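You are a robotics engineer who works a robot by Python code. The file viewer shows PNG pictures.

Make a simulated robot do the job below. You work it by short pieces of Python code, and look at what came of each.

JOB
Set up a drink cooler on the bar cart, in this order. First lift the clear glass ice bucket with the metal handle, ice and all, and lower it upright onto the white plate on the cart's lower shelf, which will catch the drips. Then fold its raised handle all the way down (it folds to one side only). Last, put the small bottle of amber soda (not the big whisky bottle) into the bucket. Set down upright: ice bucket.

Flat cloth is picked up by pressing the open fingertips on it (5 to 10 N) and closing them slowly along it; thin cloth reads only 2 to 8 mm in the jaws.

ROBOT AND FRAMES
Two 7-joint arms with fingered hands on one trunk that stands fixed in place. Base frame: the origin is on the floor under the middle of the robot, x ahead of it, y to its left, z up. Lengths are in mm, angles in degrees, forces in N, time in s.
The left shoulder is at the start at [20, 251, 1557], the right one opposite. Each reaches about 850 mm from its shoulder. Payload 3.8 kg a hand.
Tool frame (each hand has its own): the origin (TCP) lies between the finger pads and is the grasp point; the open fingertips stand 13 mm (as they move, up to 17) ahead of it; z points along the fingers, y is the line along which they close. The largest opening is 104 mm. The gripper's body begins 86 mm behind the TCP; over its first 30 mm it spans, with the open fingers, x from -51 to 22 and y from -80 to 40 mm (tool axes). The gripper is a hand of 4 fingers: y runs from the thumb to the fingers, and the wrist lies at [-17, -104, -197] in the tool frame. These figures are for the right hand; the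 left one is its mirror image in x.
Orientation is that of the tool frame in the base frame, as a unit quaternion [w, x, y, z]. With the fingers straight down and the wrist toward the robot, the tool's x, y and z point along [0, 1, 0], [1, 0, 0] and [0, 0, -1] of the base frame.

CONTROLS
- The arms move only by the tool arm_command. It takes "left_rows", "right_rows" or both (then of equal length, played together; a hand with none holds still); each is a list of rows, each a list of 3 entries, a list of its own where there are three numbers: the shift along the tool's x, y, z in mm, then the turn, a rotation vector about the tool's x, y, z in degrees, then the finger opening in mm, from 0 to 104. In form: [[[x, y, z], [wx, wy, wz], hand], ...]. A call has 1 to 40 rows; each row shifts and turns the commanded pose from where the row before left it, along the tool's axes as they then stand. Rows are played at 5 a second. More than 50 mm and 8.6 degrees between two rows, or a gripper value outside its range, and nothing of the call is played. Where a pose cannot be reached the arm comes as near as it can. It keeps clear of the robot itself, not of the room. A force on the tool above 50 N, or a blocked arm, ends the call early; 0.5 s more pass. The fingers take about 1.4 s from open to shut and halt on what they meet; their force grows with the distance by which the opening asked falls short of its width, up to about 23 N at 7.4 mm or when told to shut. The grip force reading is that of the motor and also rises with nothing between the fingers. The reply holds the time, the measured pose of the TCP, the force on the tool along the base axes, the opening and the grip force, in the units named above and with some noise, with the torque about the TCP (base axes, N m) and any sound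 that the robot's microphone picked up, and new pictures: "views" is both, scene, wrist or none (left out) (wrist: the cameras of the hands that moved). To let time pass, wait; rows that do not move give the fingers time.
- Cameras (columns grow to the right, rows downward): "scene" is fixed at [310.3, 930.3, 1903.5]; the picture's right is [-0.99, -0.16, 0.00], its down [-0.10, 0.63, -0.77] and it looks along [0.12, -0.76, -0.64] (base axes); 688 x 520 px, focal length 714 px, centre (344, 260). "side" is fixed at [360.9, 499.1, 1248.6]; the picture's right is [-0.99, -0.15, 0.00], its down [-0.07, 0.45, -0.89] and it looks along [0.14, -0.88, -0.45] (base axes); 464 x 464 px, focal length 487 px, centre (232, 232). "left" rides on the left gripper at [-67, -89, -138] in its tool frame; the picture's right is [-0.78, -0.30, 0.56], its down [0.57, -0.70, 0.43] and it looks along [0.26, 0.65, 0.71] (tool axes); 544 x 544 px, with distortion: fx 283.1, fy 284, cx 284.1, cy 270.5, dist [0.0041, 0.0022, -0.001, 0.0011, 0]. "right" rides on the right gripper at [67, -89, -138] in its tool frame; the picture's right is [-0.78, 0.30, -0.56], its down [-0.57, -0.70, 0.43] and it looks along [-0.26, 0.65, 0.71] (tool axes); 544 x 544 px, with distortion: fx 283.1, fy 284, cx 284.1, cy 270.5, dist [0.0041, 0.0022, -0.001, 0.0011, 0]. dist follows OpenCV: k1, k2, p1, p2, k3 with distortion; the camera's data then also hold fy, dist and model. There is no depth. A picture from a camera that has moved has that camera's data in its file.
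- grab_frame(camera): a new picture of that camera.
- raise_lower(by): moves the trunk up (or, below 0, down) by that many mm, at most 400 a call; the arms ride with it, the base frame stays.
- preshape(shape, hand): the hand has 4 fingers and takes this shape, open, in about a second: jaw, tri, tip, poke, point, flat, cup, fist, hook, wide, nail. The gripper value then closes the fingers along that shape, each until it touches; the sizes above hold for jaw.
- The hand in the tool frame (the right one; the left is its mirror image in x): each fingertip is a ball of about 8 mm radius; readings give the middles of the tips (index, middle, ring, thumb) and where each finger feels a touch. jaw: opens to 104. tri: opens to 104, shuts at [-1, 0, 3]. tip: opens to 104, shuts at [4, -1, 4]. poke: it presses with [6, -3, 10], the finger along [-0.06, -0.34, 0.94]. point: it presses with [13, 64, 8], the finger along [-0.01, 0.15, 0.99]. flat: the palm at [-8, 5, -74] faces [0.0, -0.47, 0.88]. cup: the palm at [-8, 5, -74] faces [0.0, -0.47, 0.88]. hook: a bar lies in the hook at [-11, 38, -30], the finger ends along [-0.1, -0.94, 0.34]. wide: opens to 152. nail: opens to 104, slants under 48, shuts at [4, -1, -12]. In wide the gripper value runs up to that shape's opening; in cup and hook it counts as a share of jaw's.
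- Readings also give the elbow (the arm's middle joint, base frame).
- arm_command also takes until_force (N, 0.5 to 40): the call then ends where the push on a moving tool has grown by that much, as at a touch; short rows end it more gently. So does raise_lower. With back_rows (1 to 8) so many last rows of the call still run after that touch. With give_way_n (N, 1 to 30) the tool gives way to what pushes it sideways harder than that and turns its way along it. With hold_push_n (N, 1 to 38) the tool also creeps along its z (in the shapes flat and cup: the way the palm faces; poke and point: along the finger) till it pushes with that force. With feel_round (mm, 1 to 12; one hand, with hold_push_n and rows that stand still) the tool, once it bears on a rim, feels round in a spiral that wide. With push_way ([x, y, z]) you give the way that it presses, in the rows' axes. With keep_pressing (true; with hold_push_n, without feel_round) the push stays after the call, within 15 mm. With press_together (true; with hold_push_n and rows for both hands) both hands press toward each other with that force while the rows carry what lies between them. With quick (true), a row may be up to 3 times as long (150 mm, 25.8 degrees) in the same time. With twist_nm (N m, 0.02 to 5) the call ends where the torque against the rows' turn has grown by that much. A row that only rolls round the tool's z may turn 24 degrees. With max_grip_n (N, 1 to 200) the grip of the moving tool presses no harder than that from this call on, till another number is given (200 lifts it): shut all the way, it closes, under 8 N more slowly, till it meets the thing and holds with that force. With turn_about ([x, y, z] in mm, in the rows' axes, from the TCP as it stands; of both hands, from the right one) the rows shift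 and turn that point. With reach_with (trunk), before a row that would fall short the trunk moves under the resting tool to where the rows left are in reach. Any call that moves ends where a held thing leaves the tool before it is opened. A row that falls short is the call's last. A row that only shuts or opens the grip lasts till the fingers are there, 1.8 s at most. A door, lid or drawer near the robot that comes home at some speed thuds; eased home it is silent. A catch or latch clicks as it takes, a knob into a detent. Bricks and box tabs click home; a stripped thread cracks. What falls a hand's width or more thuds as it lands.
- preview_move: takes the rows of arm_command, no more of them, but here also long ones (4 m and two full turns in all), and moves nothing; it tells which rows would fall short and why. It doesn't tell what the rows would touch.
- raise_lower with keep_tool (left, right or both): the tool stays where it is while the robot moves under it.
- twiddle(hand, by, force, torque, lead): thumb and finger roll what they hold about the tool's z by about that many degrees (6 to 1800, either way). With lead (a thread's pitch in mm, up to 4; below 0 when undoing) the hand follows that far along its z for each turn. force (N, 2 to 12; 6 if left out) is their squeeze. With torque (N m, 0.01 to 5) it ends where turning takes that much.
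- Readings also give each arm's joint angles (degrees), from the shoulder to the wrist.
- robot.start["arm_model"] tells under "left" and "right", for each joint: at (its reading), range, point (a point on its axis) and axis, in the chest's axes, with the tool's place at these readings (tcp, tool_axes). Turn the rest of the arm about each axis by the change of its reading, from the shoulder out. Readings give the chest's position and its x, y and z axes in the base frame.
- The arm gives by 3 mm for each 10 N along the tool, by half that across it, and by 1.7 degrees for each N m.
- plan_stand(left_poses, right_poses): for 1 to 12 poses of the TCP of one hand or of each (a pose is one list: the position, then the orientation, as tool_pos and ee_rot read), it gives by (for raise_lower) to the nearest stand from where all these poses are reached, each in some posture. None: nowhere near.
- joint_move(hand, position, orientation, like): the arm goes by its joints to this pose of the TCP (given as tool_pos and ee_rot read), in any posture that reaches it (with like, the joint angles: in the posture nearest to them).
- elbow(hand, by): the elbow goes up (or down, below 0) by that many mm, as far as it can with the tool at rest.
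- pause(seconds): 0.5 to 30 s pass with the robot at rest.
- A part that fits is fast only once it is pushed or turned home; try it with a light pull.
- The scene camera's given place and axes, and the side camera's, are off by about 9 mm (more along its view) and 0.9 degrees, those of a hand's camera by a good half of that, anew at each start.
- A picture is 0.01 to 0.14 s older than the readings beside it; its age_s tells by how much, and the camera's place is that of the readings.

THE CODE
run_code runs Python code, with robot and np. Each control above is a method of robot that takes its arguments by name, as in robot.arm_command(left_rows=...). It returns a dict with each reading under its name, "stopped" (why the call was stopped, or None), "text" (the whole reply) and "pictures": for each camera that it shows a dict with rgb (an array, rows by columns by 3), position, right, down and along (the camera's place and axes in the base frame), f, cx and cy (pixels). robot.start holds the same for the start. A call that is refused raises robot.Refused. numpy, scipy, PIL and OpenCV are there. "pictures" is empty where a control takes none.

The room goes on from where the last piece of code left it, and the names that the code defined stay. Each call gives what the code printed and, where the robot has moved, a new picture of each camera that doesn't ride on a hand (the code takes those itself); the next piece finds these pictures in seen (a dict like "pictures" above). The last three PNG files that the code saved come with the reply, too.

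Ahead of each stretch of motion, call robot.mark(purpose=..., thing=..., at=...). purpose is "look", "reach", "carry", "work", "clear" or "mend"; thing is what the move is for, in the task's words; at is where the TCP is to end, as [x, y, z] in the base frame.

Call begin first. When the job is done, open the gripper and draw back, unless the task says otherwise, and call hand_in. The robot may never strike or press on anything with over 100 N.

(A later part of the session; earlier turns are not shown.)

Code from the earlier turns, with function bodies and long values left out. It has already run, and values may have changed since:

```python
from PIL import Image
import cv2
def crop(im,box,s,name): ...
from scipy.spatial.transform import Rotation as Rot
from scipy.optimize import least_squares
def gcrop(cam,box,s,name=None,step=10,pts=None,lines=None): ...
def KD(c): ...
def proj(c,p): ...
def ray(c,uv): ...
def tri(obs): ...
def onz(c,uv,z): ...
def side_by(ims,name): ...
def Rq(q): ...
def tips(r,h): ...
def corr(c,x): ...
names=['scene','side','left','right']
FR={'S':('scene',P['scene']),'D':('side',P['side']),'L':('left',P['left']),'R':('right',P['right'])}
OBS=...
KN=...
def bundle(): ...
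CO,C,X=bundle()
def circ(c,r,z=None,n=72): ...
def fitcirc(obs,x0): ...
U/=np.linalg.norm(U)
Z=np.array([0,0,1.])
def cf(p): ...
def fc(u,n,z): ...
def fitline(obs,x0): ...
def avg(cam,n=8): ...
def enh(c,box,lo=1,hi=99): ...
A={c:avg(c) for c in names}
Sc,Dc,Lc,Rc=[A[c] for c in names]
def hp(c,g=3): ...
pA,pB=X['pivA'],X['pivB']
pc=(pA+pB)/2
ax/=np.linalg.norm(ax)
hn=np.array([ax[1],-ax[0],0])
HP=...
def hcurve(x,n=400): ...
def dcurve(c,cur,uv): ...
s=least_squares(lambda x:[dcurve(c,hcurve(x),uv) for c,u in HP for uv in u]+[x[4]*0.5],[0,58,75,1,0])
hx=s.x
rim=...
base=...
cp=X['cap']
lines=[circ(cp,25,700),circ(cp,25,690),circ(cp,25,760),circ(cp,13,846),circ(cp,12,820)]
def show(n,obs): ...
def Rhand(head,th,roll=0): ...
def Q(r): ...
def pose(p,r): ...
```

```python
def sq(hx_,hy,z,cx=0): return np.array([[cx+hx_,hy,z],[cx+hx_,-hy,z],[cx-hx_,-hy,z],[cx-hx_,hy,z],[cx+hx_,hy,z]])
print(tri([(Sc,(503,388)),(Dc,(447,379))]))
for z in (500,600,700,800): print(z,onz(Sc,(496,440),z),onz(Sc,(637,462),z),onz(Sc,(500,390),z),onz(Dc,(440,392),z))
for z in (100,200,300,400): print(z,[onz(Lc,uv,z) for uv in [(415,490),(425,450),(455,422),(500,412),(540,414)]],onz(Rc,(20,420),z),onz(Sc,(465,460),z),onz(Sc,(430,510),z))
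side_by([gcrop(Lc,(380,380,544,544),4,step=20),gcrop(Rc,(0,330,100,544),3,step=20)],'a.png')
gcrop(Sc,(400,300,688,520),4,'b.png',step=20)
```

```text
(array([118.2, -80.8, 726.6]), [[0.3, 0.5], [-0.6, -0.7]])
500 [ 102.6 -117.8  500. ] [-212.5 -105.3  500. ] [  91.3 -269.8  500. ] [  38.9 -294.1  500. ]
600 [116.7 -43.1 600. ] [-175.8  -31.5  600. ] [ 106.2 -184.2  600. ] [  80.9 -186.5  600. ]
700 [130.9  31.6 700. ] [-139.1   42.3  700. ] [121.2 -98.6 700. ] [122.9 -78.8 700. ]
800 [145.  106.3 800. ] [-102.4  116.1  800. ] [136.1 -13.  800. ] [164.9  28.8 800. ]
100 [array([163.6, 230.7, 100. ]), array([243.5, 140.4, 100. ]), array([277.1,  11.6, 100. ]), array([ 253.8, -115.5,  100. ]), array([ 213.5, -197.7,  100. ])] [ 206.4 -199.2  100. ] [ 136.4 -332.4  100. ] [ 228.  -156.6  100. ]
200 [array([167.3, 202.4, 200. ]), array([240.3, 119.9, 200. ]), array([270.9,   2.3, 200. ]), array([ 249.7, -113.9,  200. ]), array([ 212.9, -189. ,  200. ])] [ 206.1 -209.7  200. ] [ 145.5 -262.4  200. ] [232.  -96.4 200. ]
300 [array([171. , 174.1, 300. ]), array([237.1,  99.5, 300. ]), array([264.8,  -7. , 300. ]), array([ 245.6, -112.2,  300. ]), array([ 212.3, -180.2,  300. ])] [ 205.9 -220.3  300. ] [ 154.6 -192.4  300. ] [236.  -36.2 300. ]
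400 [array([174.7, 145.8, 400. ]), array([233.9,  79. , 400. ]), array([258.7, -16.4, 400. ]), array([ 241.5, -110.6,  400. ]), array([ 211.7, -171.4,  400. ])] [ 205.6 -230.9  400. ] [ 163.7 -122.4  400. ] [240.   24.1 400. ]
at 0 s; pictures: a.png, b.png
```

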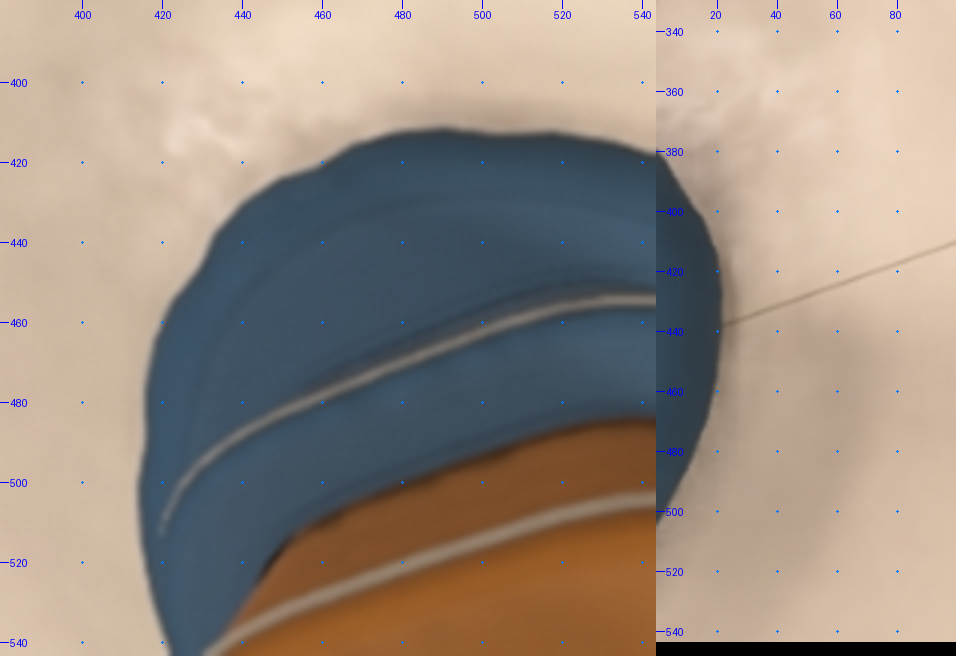

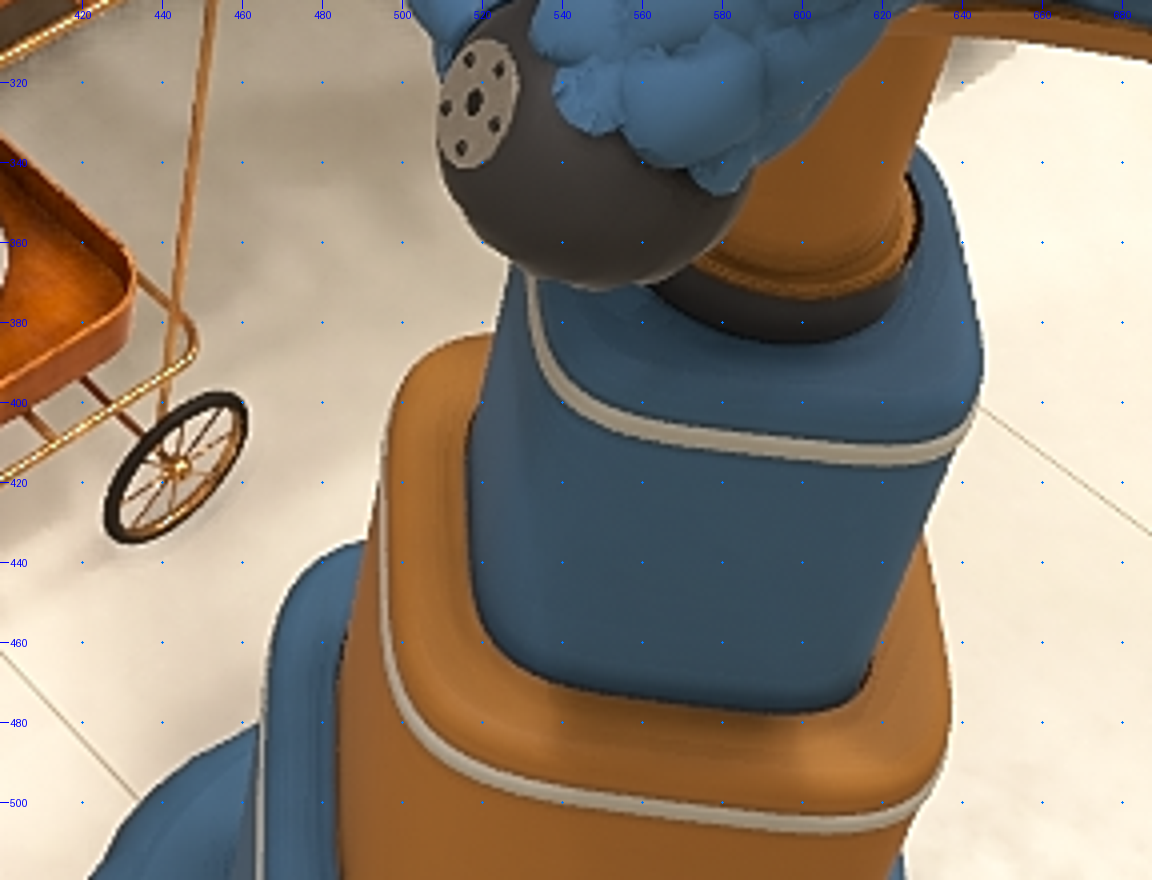

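```python
from scipy.interpolate import PchipInterpolator, CubicSpline
from scipy.spatial.transform import Slerp
last=robot.start
def cur(h='right',r=None):
    r=r or last; return np.array(r[h+'_tool_pos'],float),Rq(r[h+'_ee_rot'])
def path(wps,v=150,w=30,h='right',start=None,n=None,ramp=0.3,op0=None):
    """wps: (pos,Rot,opening); returns rows, poses. smooth speed profile"""
    p0,r0=start or cur(h); o0=op0 if op0 is not None else OP[h]
    ps=[p0]+[np.array(a[0],float) for a in wps]; rs=[r0]+[a[1] for a in wps]; os_=[o0]+[a[2] for a in wps]
    d=[max(np.linalg.norm(ps[i+1]-ps[i])/v,np.degrees((rs[i].inv()*rs[i+1]).magnitude())/w,1e-3) for i in range(len(wps))]
    s=np.r_[0,np.cumsum(d)];Tt=s[-1]/(1-ramp)
    n=n or max(2,int(np.ceil(Tt*5)))
    t=np.linspace(0,1,2001);vv=np.minimum(1,np.minimum(t,1-t)/ramp);vv=0.5-0.5*np.cos(np.pi*vv)+0.02;ss=np.cumsum(vv);ss=(ss-ss[0])/(ss[-1]-ss[0])
    si=np.interp(np.linspace(0,1,n+1),t,ss)*s[-1]
    fp=PchipInterpolator(s,np.array(ps));rv=np.array([(r0.inv()*r).as_rotvec() for r in rs]);fr=PchipInterpolator(s,rv)
    pp=fp(si);rr=[r0*Rot.from_rotvec(x) for x in fr(si)];oo=np.interp(si,s,os_)
    rows=[]
    for i in range(n):
        rows.append([rr[i].inv().apply(pp[i+1]-pp[i]).round(3).tolist(),np.degrees((rr[i].inv()*rr[i+1]).as_rotvec()).round(3).tolist(),float(np.clip(oo[i+1],0,104).round(1))])
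    return rows,list(zip(pp,rr))
OP={'right':104,'left':104}
def hth(r):
    M=r.as_matrix();l=M[:,0];head=np.degrees(np.arctan2(-l[0],l[1]));f=np.array([np.cos(np.radians(head)),np.sin(np.radians(head)),0])
    return np.round([head,np.degrees(np.arctan2(M[:,2]@f,-M[2,2])),np.degrees(np.arcsin(l[2]))],1)
def rep(r):
    global last; last=r
    p,q=cur('right',r)
    print('stopped',r['stopped'],'t',r['time_s'],'| pos',p,'cf',cf(p),'head/th/roll',hth(q))
    for k in ['right_contact_force','right_moment','right_opening','right_gripper_force','right_fingertips','right_joint angles','right_elbow','left_tool_pos','chest position']: print('  ',k,r[k])
    known=set(robot.start)
    for k in r:
        if k not in known: print('  *',k,r[k])
    print('   elbow cf',cf(r['right_elbow']))
def go(rows,h='right',**kw):
    r=robot.arm_command(**{h+'_rows':rows},**kw);OP[h]=rows[-1][2];rep(r);return r
AM=robot.start['arm_model']['right']
def fk(q,chest):
    Rm=Rot.identity();t=np.zeros(3);pts=[]
    for i in range(7):
        p=np.array(AM['point'][i]);pts.append(Rm.apply(p)+t)
        ri=Rot.from_rotvec(np.array(AM['axis'][i])*np.radians(q[i]-AM['at'][i]))
        t=Rm.apply(p-ri.apply(p))+t;Rm=Rm*ri
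    return Rm.apply(AM['tcp'])+t+chest,Rm*Rot.from_matrix(np.array(AM['tool_axes']).T),np.array(pts)+chest
lo,hi=np.array(AM['range']).T
def ik(p,r,chest,q0,wq=0.02):
    def f(q):
        a,b,_=fk(q,chest);return np.r_[a-p,np.degrees((r.inv()*b).as_rotvec())*3,wq*(q-q0)]
    s=least_squares(f,np.clip(q0,lo+2.1,hi-2.1),bounds=(lo+2,hi-2));return s.x,np.linalg.norm(s.fun[:6])
q=np.array(AM['at'])
plan=[(1557,[540,-330,1020],-25,45),(1380,[540,-330,1020],-25,45),(1207,[540,-330,1020],-25,45),(1207,[701,-430,893],-33,45),(1207,[701,-430,998],-33,45),(1207,[550,-310,998],-12,45),(1207,[410,-180,975],15,45),(1207,[360,-200,870],15,45),(1207,[350,-205,770],10,45),
(957,[350,-205,520],10,45),(957,[400,-370,520],-18,48),(957,[450,-515,500],-35,48),(957,[450,-515,466],-35,48),(957,[382,-467,383],-35,60),(957,[518,-563,383],-35,30)]
for cz,p,hd,th in plan:
    ch=np.array([1.7,-1.7,cz]);q,e=ik(np.array(p,float),Rhand(hd,th),ch,q);_,_,pts=fk(q,ch)
    print(cz,p,q.round(0),round(e,1),'elbow',pts[3].round(0),cf(pts[3]),'wrist',pts[5].round(0),cf(pts[5]))
print('post',tri([(Sc,(453.7,288)),(Dc,(349.3,279))]),tri([(Sc,(439.5,404)),(Dc,(331,427))]),cf(tri([(Sc,(454.5,277)),(Rc,(211,481))])[0]))
rows,_=path([([540,-330,1020],Rhand(-25,45),60)],v=200,w=35)
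print(len(rows),robot.preview_move(right_rows=rows)['text'])
```

```text
1557 [540, -330, 1020] [  9. -12.  24.  58.  12.  22. -24.] 0.0 elbow [  96. -198. 1248.] [  -7.8 -279.6 1247.8] wrist [ 340. -255. 1085.] [ 123.2  -65.6 1085.2]
1380 [540, -330, 1020] [  3. -21.  21. 102. -26. -15.   5.] 0.1 elbow [  62. -145. 1078.] [   5.9 -340.6 1077.9] wrist [ 340. -255. 1085.] [ 123.2  -65.6 1085.1]
1207 [540, -330, 1020] [ 13. -21.  14. 124. -23. -47.  -5.] 0.0 elbow [ 118. -144.  919.] [  46.1 -301.7  918.5] wrist [ 340. -255. 1085.] [ 123.3  -65.6 1085.1]
1207 [701, -430, 893] [ 45. -16.  52.  64. -38.  -5.  -5.] 0.0 elbow [ 255. -182.  997.] [ 115.7 -177.4  996.7] wrist [ 513. -328.  958.] [193.3 108.9 958.2]
1207 [701, -430, 998] [ 48. -19.  45.  78. -33. -22. -11.] 0.0 elbow [ 266. -167. 1015.] [ 133.6 -180.1 1014.7] wrist [ 513. -328. 1063.] [ 193.4  108.9 1063.1]
1207 [550, -310, 998] [ 12. -18.  18. 122.   1. -47. -21.] 0.0 elbow [ 112. -160.  911.] [  30.1 -294.9  911. ] wrist [ 338. -282. 1063.] [ 103.   -47.9 1063.1]
1207 [410, -180, 975] [-18.  -5.   3. 142.  27. -46. -26.] 5.1 elbow [ -50. -223.  893.] [-128.2 -365.9  893.3] wrist [ 212. -253. 1034.] [  34.3 -158.2 1034.2]
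1207 [360, -200, 870] [-35.   9.  -1. 132.  37. -17. -30.] 0.0 elbow [-139. -303.  931.] [-247.1 -372.5  930.7] wrist [ 159. -271.  935.] [ -15.6 -183.2  935.2]
1207 [350, -205, 770] [-34.  13.  -8. 113.  35.   6. -29.] 0.0 elbow [-133. -319.  931.] [-254.9 -357.5  931.2] wrist [ 143. -258.  835.] [ -17.4 -203.2  835.1]
957 [350, -205, 520] [-34.  13.  -8. 113.  35.   6. -29.] 0.0 elbow [-133. -319.  681.] [-254.9 -357.5  681.2] wrist [ 143. -258.  585.] [ -17.4 -203.2  585.1]
957 [400, -370, 520] [-25.  -3.  15. 105.  36.   6. -32.] 0.0 elbow [ -89. -243.  653.] [-169.5 -379.   653.2] wrist [ 189. -319.  574.] [ -28.1 -127.7  573.9]
957 [450, -515, 500] [ -5.  -2.  31.  85.  37.   6. -35.] 0.0 elbow [  18. -254.  634.] [-102.7 -295.2  634.4] wrist [ 264. -405.  554.] [-36.9 -14.8 553.9]
957 [450, -515, 466] [ -5.   2.  26.  76.  37.  14. -31.] 0.0 elbow [  20. -276.  635.] [-116.8 -278.8  635.3] wrist [ 264. -405.  520.] [-36.9 -14.8 519.9]
957 [382, -467, 383] [ -3.   5.  14.  41.  26.  58. -11.] 0.0 elbow [  33. -289.  637.] [-116.5 -260.6  636.8] wrist [ 190. -353.  391.] [ -51.7 -103.3  390.9]
957 [518, -563, 383] [ 19.  13.  28.  37.  25.   7. -21.] 0.0 elbow [ 147. -338.  674.] [ -71.2 -144.3  673.6] wrist [ 354. -468.  501.] [-18.6  94.2 501. ]
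post (array([ 229.1, -463.9,  650.8]), [[-0.8, -0.4], [0.9, 0.4]]) (array([ 221.5, -505.2,  126.9]), [[-0.0, -0.0], [0.0, 0.0]]) [-159.5   53.4  621.6]
11 every row is in reach
right fingertips at the last pose, as now bent (base frame): [[584.0, -337.0, 1061.0], [576.0, -358.0, 1061.0], [563.0, -378.0, 1063.0], [502.0, -311.0, 978.0]]
at 0 s; pictures: scene, side
```

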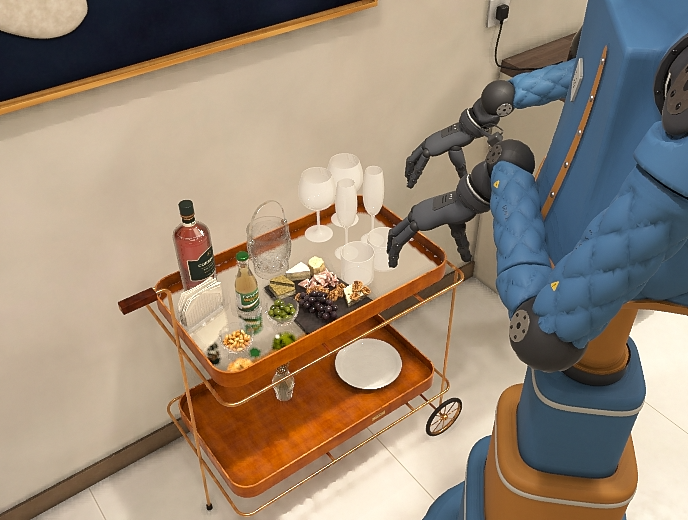

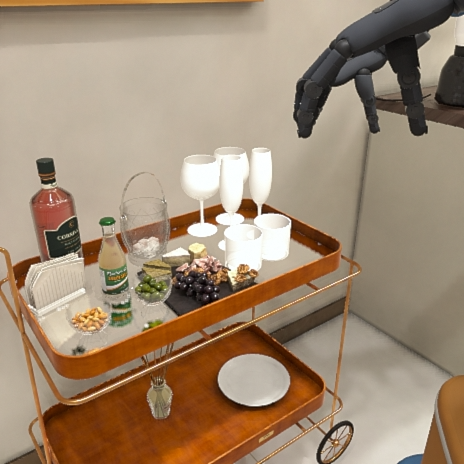

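```python
robot.mark(purpose='reach',thing='ice bucket handle',at=[701,-430,893])
r=go(rows)
W1=avg('right',4)
r=robot.raise_lower(by=-350,keep_tool='right');rep(r);print(r['chest axes'],r['trunk travel left (down, up)'])
W2=avg('right',4)
gcrop(W2,(0,0,544,544),2,'a.png',step=0,lines=lines[:0]+[hcurve(hx,50),circ(rim[0],rim[0][3])])
```

```text
stopped None t 4.3 | pos [ 538.9 -329.2 1020.8] cf [ 210.5  127.7 1020.8] head/th/roll [-25.1  44.8   0.1]
   right_contact_force [0.1, 0.0, -0.4]
   right_moment [0.01, 0.0, 0.03]
   right_opening 61.5
   right_gripper_force 0.1
   right_fingertips [[10.6, 37.7, 3.9], [-11.4, 38.7, 3.9], [-33.3, 37.8, 0.1], [-0.4, -38.1, 3.4]]
   right_joint angles [6.9, 10.6, -19.1, 60.5, -96.3, -39.5, 121.4]
   right_elbow [86.5, -300.9, 1243.0]
   left_tool_pos [299.4, -24.9, 1118.2]
   chest position [2.9, -1.4, 1557.3]
  * right joints allow a turn about the tool's z of [70.0, -330.0]
   elbow cf [ -87.6 -213.7 1243. ]
stopped None t 10.2 | pos [ 538.1 -328.8 1020.8] cf [ 210.3  126.9 1020.8] head/th/roll [-25.   44.8   0.2]
   right_contact_force [0.8, 0.1, -0.5]
   right_moment [0.02, -0.02, -0.02]
   right_opening 61.5
   right_gripper_force 0.0
   right_fingertips [[10.6, 37.7, 3.9], [-11.4, 38.7, 3.9], [-33.3, 37.8, 0.1], [-0.4, -38.1, 3.4]]
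   right_joint angles [12.2, 17.8, -9.3, 132.2, -29.4, -69.3, 37.2]
   right_elbow [120.7, -344.3, 904.0]
   left_tool_pos [291.5, -23.3, 745.3]
   chest position [35.2, -1.5, 1205.5]
   elbow cf [ -94.3 -158.9  904. ]
[[0.9959, 0.0001, -0.0901], [0.0, 1.0, 0.0007], [0.0901, -0.0007, 0.9959]] [-357.0, 399.0]
at 10 s; pictures: scene, side, a.png
```

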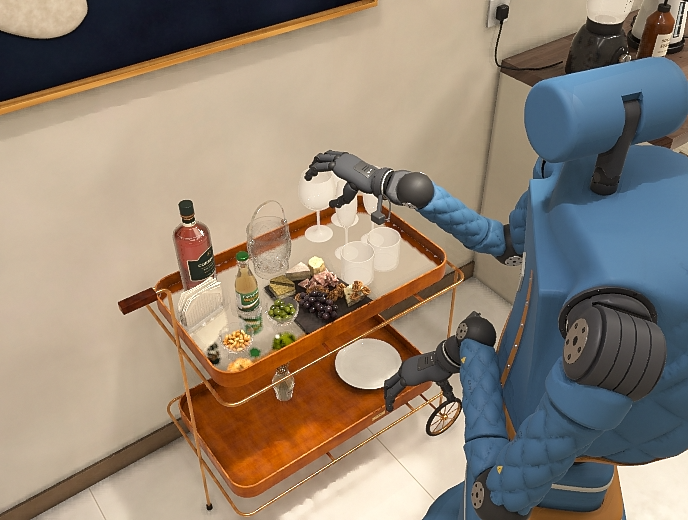

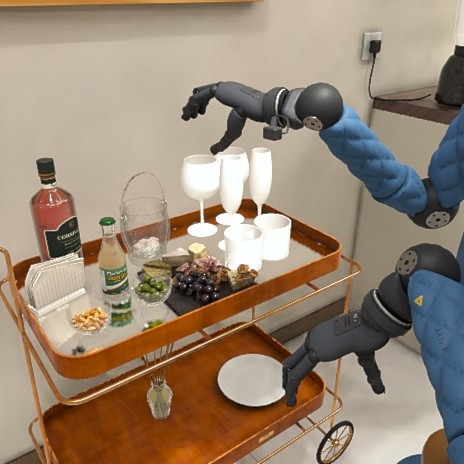

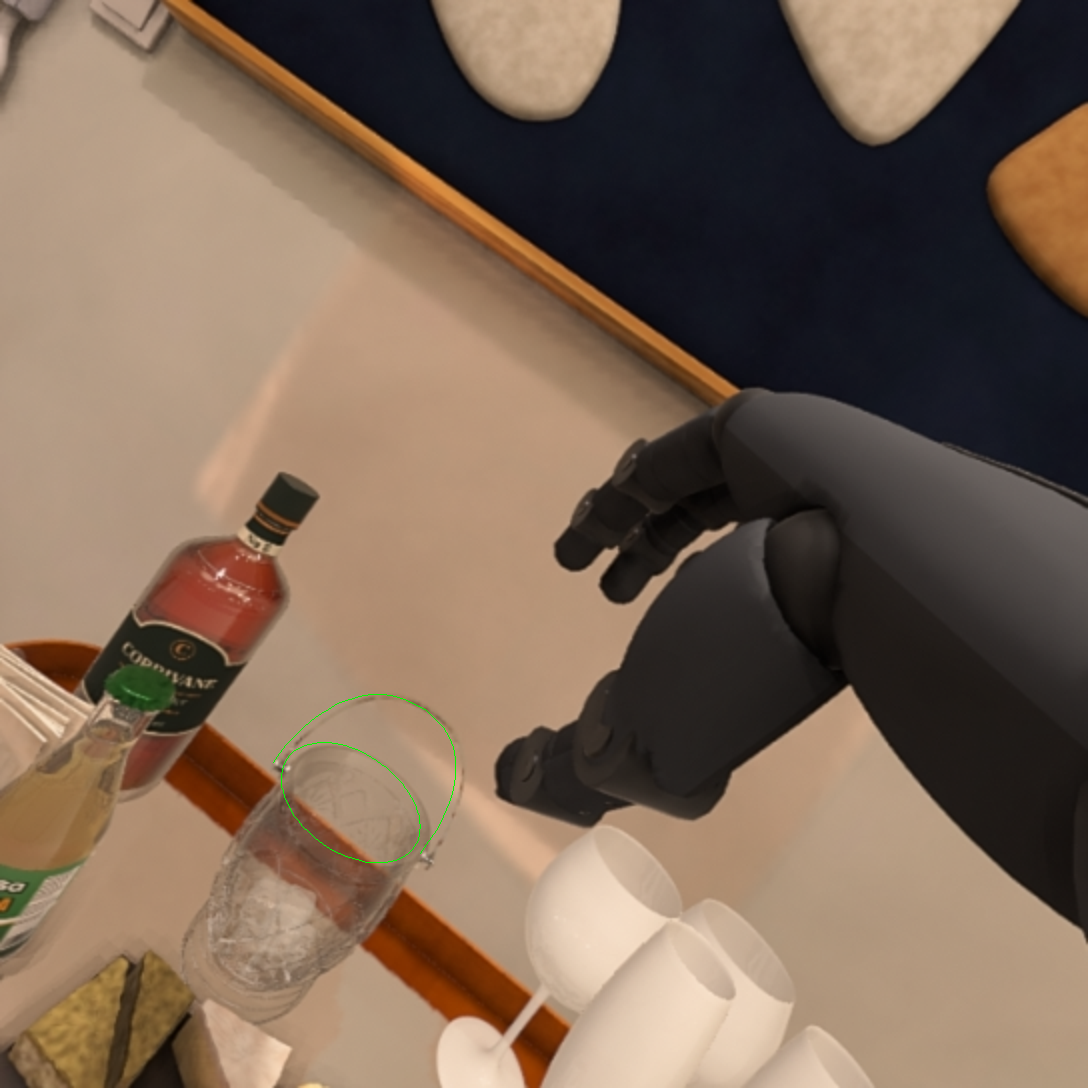

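```python
Rg=Rhand(-33,45);G=np.array([701.5,-431,893.]);zg=Rg.apply([0,0,1])
rows,_=path([(G-zg*50,Rg,50)],v=140,w=30)
print(robot.preview_move(right_rows=rows)['text'])
r=go(rows)
W3=avg('right',6);r3=last
gcrop(W3,(0,0,544,544),2,'a.png',step=0)
gcrop(hp(W3,1.8),(110,250,330,480),5,'b.png')
gcrop(hp(W2,1.8),(80,330,250,520),6,'c.png')
```

```text
every row is in reach
right fingertips at the last pose, as now bent (base frame): [[703.0, -420.0, 953.0], [692.0, -437.0, 953.0], [677.0, -454.0, 956.0], [652.0, -399.0, 900.0]]
stopped None t 12.7 | pos [ 673.2 -412.3  929.5] cf [246.  281.7 929.5] head/th/roll [-33.2  45.   -0.1]
   right_contact_force [0.5, 0.2, -0.5]
   right_moment [0.0, 0.0, -0.05]
   right_opening 50.1
   right_gripper_force 0.1
   right_fingertips [[9.6, 33.1, 3.9], [-10.6, 32.8, 3.7], [-32.5, 32.4, 0.8], [-0.3, -34.8, 2.7]]
   right_joint angles [26.2, 14.4, -5.3, 89.7, -41.5, -46.7, 53.6]
   right_elbow [193.5, -327.8, 923.9]
   left_tool_pos [291.2, -23.5, 744.8]
   chest position [35.5, -1.6, 1205.6]
  * right joints allow a turn about the tool's z of [160.0, -270.0]
   elbow cf [ -31.4 -118.7  923.9]
at 13 s; pictures: scene, side, a.png, b.png, c.png
```

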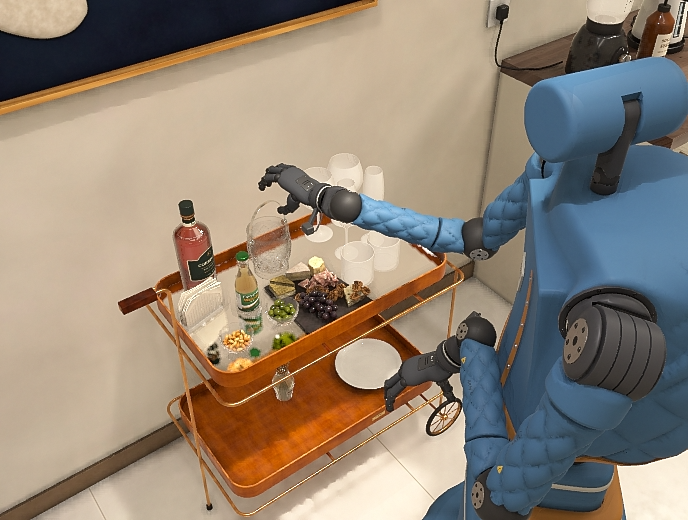

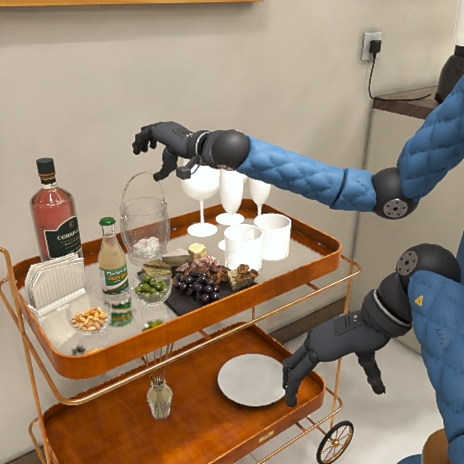

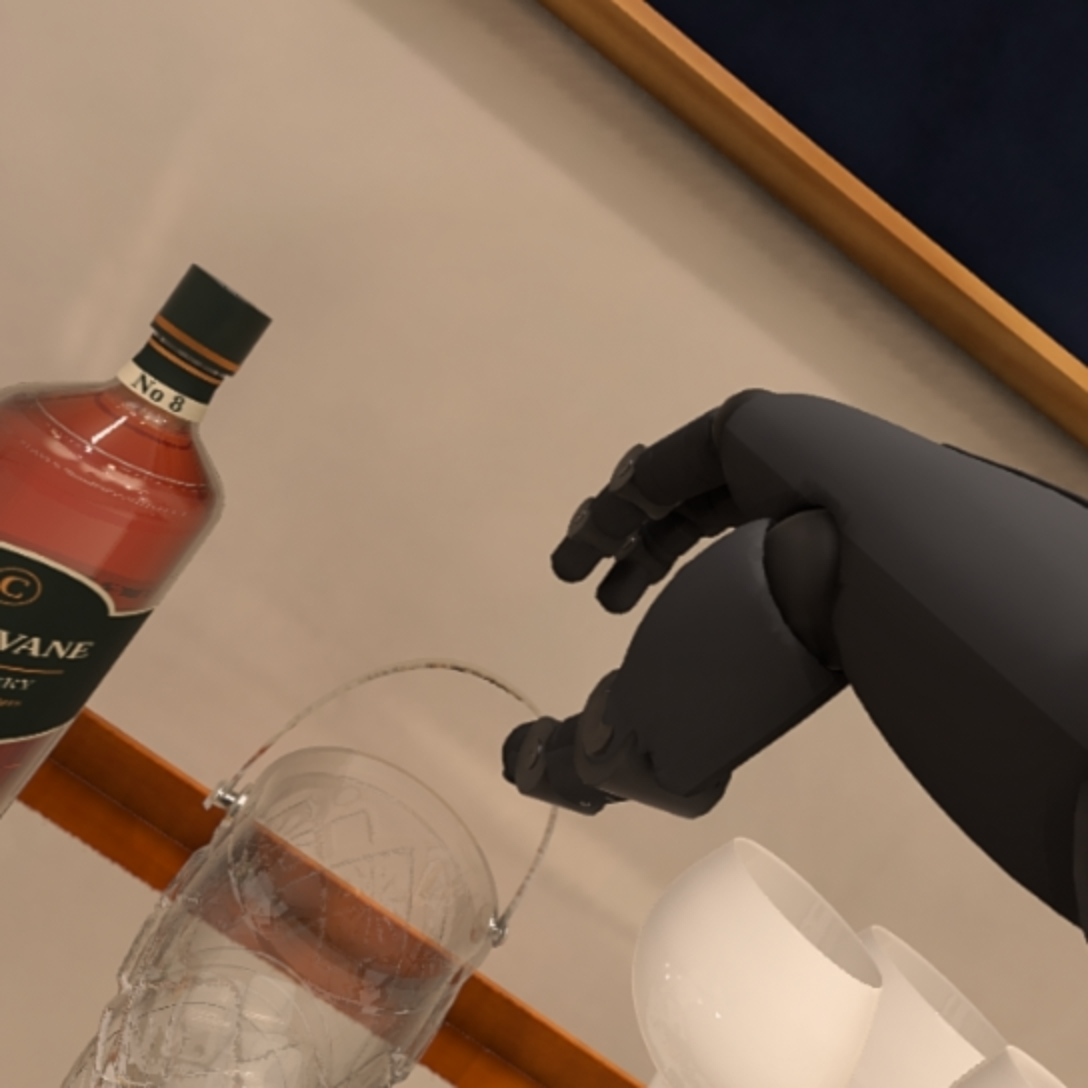

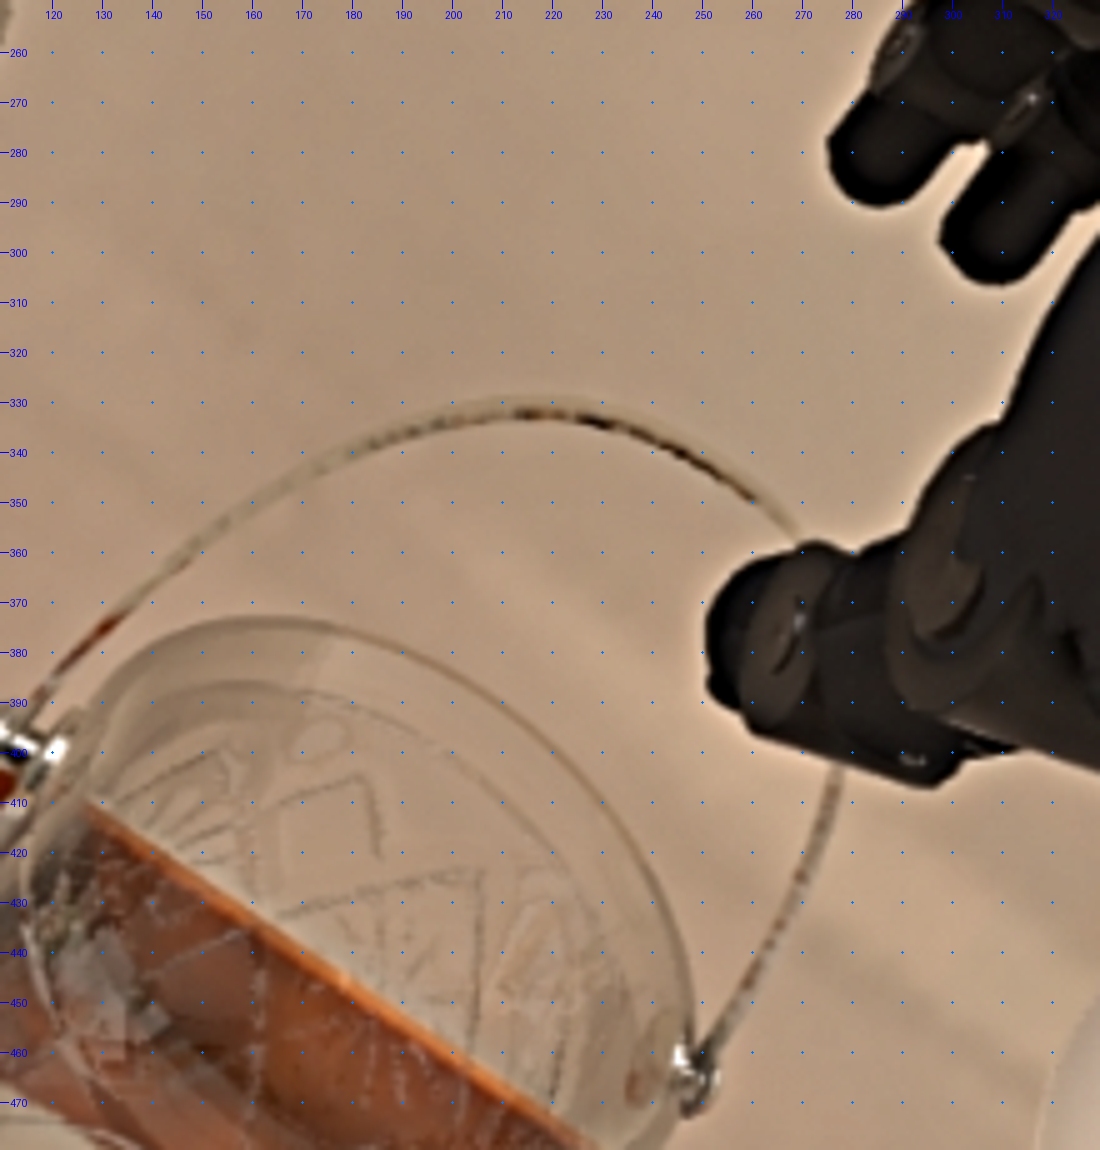

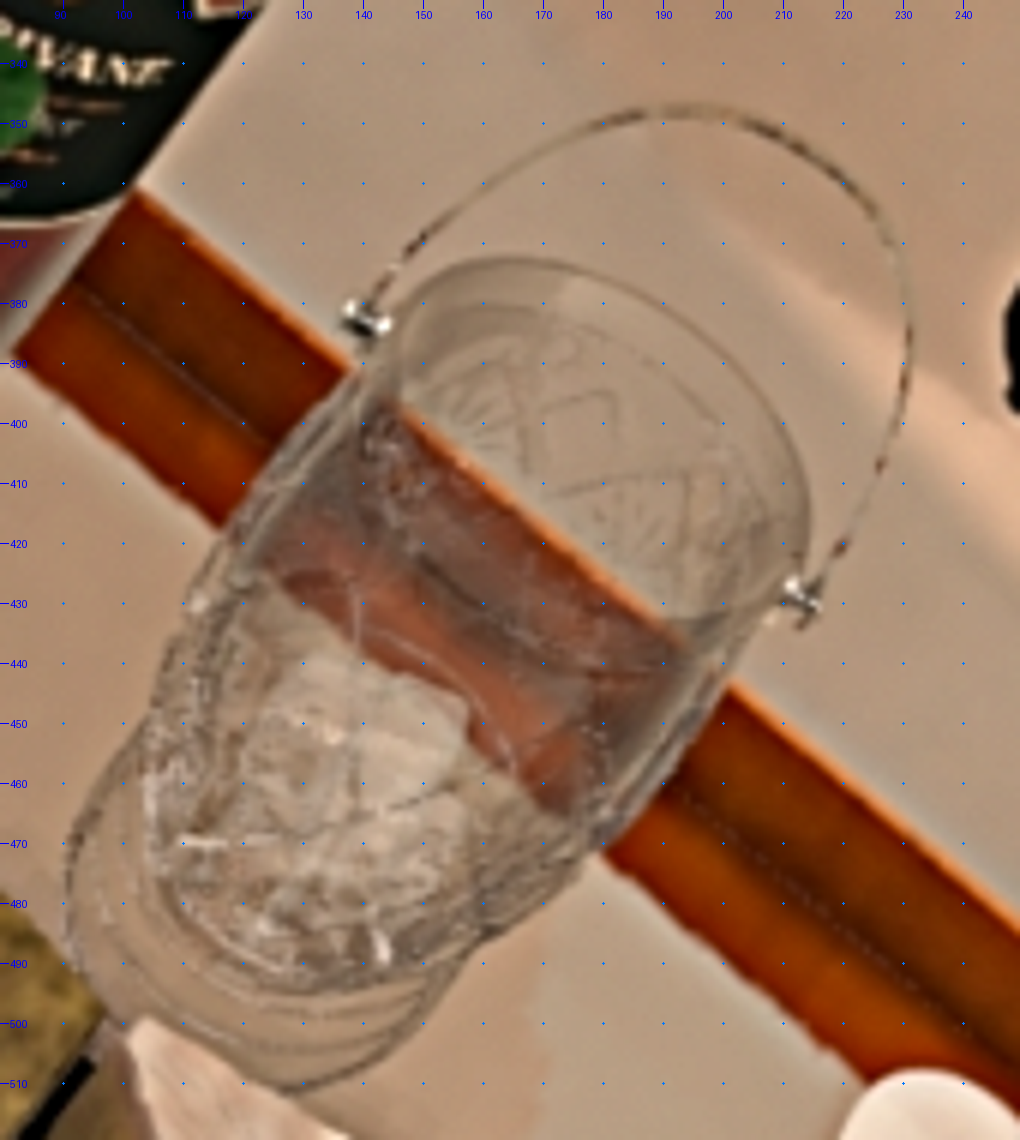

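```python
def rawcam(c,cam): # undo correction
    x=CO[cam];B2=np.array([c['right'],c['down'],c['along']]).T;B=B2@Rot.from_rotvec(np.radians(x[:3])).as_matrix().T
    d=dict(c);d['position']=c['position']-B@x[3:6];d['right'],d['down'],d['along']=B.T;return d
side_by([gcrop(W3,(95,380,135,420),14),gcrop(W3,(230,445,270,485),14)],'a.png')
gcrop(W2,(0,300,160,544),5,'b.png')
FR['W2']=('right',rawcam(W2,'right'));FR['W3']=('right',rawcam(W3,'right'))
OBS['pivA'].update(W2=(139.6,382.3),W3=(111,398.5));OBS['pivB'].update(W2=(214.3,430.2),W3=(249.5,466))
OBS['cap'].update(W2=(70.5,341.5));OBS['whisky'].update(W2=(149.5,244),W3=(115.5,145))
OBS['ch1'].update(W2=(103,499.5));OBS['ch2'].update(W2=(144.5,524))
T3=tips(r3,'right');KN+= [('W3',T3[0],(285.3,280.5)),('W3',T3[1],(308.5,296))]
oldCO=CO
CO,C,X=bundle()
```

```text
cost 42.48123992507993
[[-4.400e-01  2.000e-01  4.600e-01  1.080e+01  4.850e+00  1.375e+01]
 [ 1.500e-01  2.900e-01 -1.000e-01  5.900e-01  4.620e+00 -1.828e+01]
 [-2.600e-01 -2.000e-01  8.100e-01  4.700e+00 -1.500e-01 -2.710e+00]
 [ 0.000e+00 -1.000e-02  8.900e-01  1.270e+00  2.200e+00 -4.040e+00]]
cap [ 719.6 -281.4  853.8] [1.6 1.3 1.4] {'S': [0.1, 0.1], 'D': [0.0, 0.2], 'L': [-0.5, 0.1], 'R': [0.1, -0.3], 'W2': [0.2, 0.2]}
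pivA [ 727.  -377.6  814.5] [1.6 1.5 1.6] {'S': [0.0, -0.0], 'D': [0.0, 0.1], 'L': [0.0, -0.8], 'R': [0.2, -0.1], 'W2': [-1.1, -0.0], 'W3': [0.1, 0.1]}
pivB [ 663.6 -475.9  812.4] [1.3 2.3 1.7] {'S': [0.2, -0.1], 'D': [0.1, 1.4], 'L': [0.3, 0.1], 'W2': [-0.3, -0.4], 'W3': [0.1, -0.0]}
whisky [ 852.7 -326.9  952.8] [1.8 1.4 1.1] {'S': [-0.1, 0.2], 'D': [0.0, -1.4], 'L': [-0.0, 0.5], 'R': [-0.4, -0.1], 'W2': [-1.0, -2.0], 'W3': [0.6, 0.3]}
ch1 [ 646.9 -379.2  726.8] [1.7 1.8 2.1] {'S': [-0.2, -0.2], 'D': [-0.3, -0.5], 'L': [0.4, -0.4], 'R': [0.6, -0.1], 'W2': [-0.9, 0.3]}
ch2 [ 616.7 -423.1  726.9] [1.5 1.8 2. ] {'S': [0.1, 0.0], 'D': [0.1, 0.1], 'L': [-0.1, 0.0], 'R': [0.2, -0.0], 'W2': [-0.0, -0.0]}
lr1 [ 499.2 -179.8  245.3] [2.6 2.8 5.3] {'S': [-0.1, -0.3], 'L': [-0.9, 1.7], 'R': [0.3, 0.5]}
lr2 [ 300.9 -376.9  245.9] [2.1 3.  5.1] {'S': [-0.2, -0.1], 'D': [0.3, 0.1], 'R': [0.0, -0.0]}
ur2 [ 302.9 -381.   669.9] [1.3 1.7 2.4] {'S': [-0.1, 0.3], 'D': [-0.1, -0.3], 'R': [-0.0, 0.1]}
ur1 [ 500.3 -174.1  677.2] [2.3 8.2 7.8] {'S': [0.5, -0.1], 'D': [-0.4, 0.0]}
hub [ 204.8 -490.9   90.4] [2.3 4.1 7.1] {'S': [0.1, 0.2], 'D': [0.2, -0.1], 'R': [0.1, -0.2]}
[('S', [0.2, 0.2]), ('S', [0.5, -0.1]), ('S', [-0.7, 0.2]), ('D', [-0.1, 0.5]), ('D', [0.6, 0.1]), ('D', [-0.6, -0.0]), ('L', [0.5, 0.0]), ('L', [-0.0, -0.1]), ('R', [0.9, 1.4]), ('R', [-0.3, 1.3]), ('W3', [0.2, -2.5]), ('W3', [-1.0, -2.3])]
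at 13 s; pictures: a.png, b.png
```

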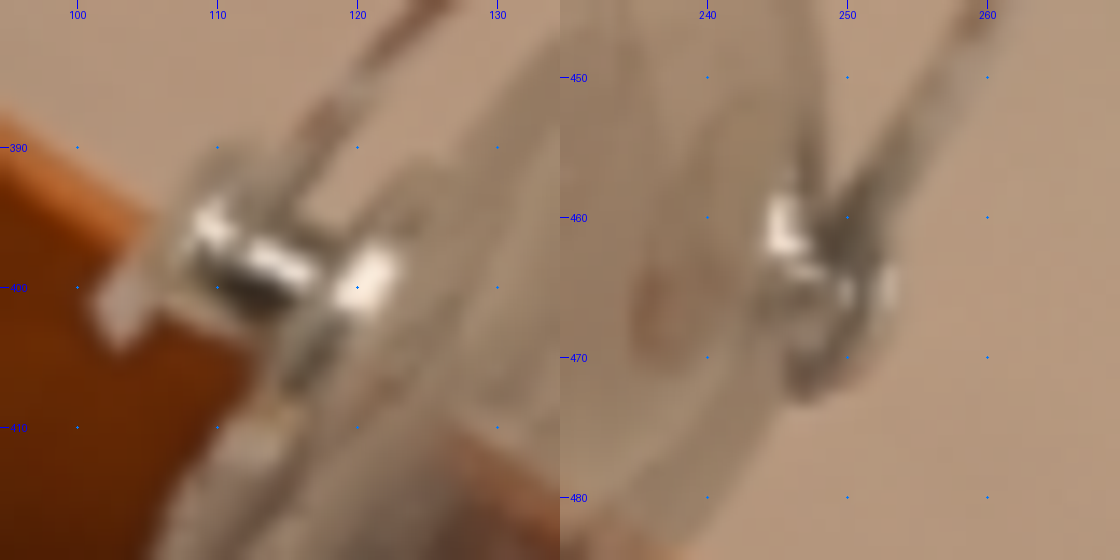

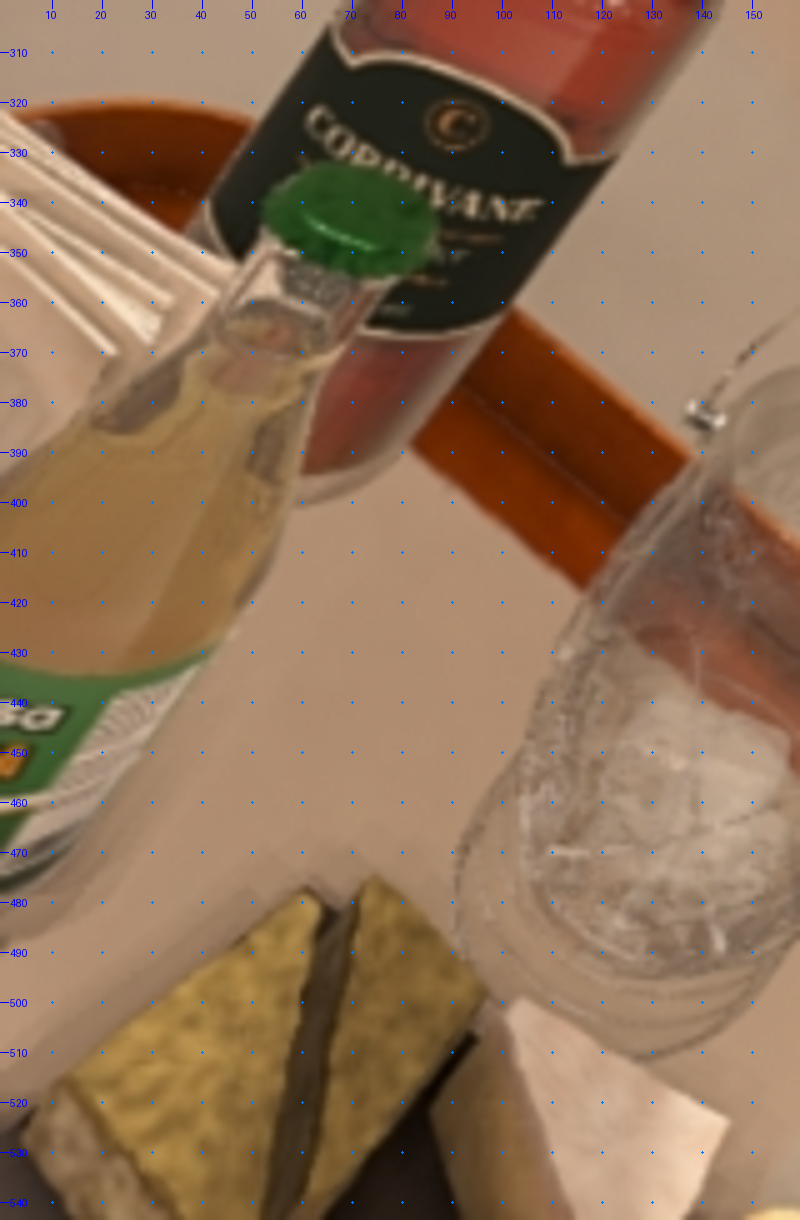

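```python
S3=avg('scene',4);D3=avg('side',4)
TT=np.vstack([tips(r3,'left'),tips(r3,'right')])
side_by([gcrop(S3,(375,385,465,425),7,pts=TT),gcrop(S3,(250,160,310,220),7,pts=TT)],'a.png')
side_by([gcrop(D3,(275,365,395,415),6,pts=TT),gcrop(D3,(125,125,185,190),7,pts=TT)],'b.png')
print(TT.round(1))
WH={'S':[(454,397.3),(432,435.3),(425.4,428),(461.6,404.5),(436,407.5),(451,425.5)],'D':[(346,420.3),(353.3,430),(316,455),(327,431.5),(345,452.5)],'R':[(124,440.5),(133.5,495.5)]}
def wheelres(Cc,w):
    t=np.linspace(0,2*np.pi,200);cur_=np.array([w[0],w[1],w[2]])+np.outer(np.cos(t)*(w[3]-5),U)+np.outer(np.sin(t)*(w[3]-5),Z)
    return [dcurve(Cc[k],cur_,uv)-5 for k in WH for uv in WH[k]]
for k in 'SDR':
    pass
s=least_squares(lambda w:wheelres(C,w),[204,-495,80,70]);print(s.x,np.round(s.fun,1))
```

```text
[[ 349.7  -35.4  737.3]
 [ 350.4  -12.1  736.4]
 [ 350.8   11.9  739.8]
 [ 231.2  -23.5  748.7]
 [ 700.4 -418.5  950.1]
 [ 689.  -435.2  950.1]
 [ 675.1 -452.3  951.9]
 [ 654.  -400.2  903. ]]
[ 205.45831256 -497.97541403   79.29745283   75.4242042 ] [-0.4 -2.6 -0.9 -0.5  1.7  1.7 -0.8 -0.4  0.3  2.2  5.   0.4 -1.7]
at 13 s; pictures: a.png, b.png
```

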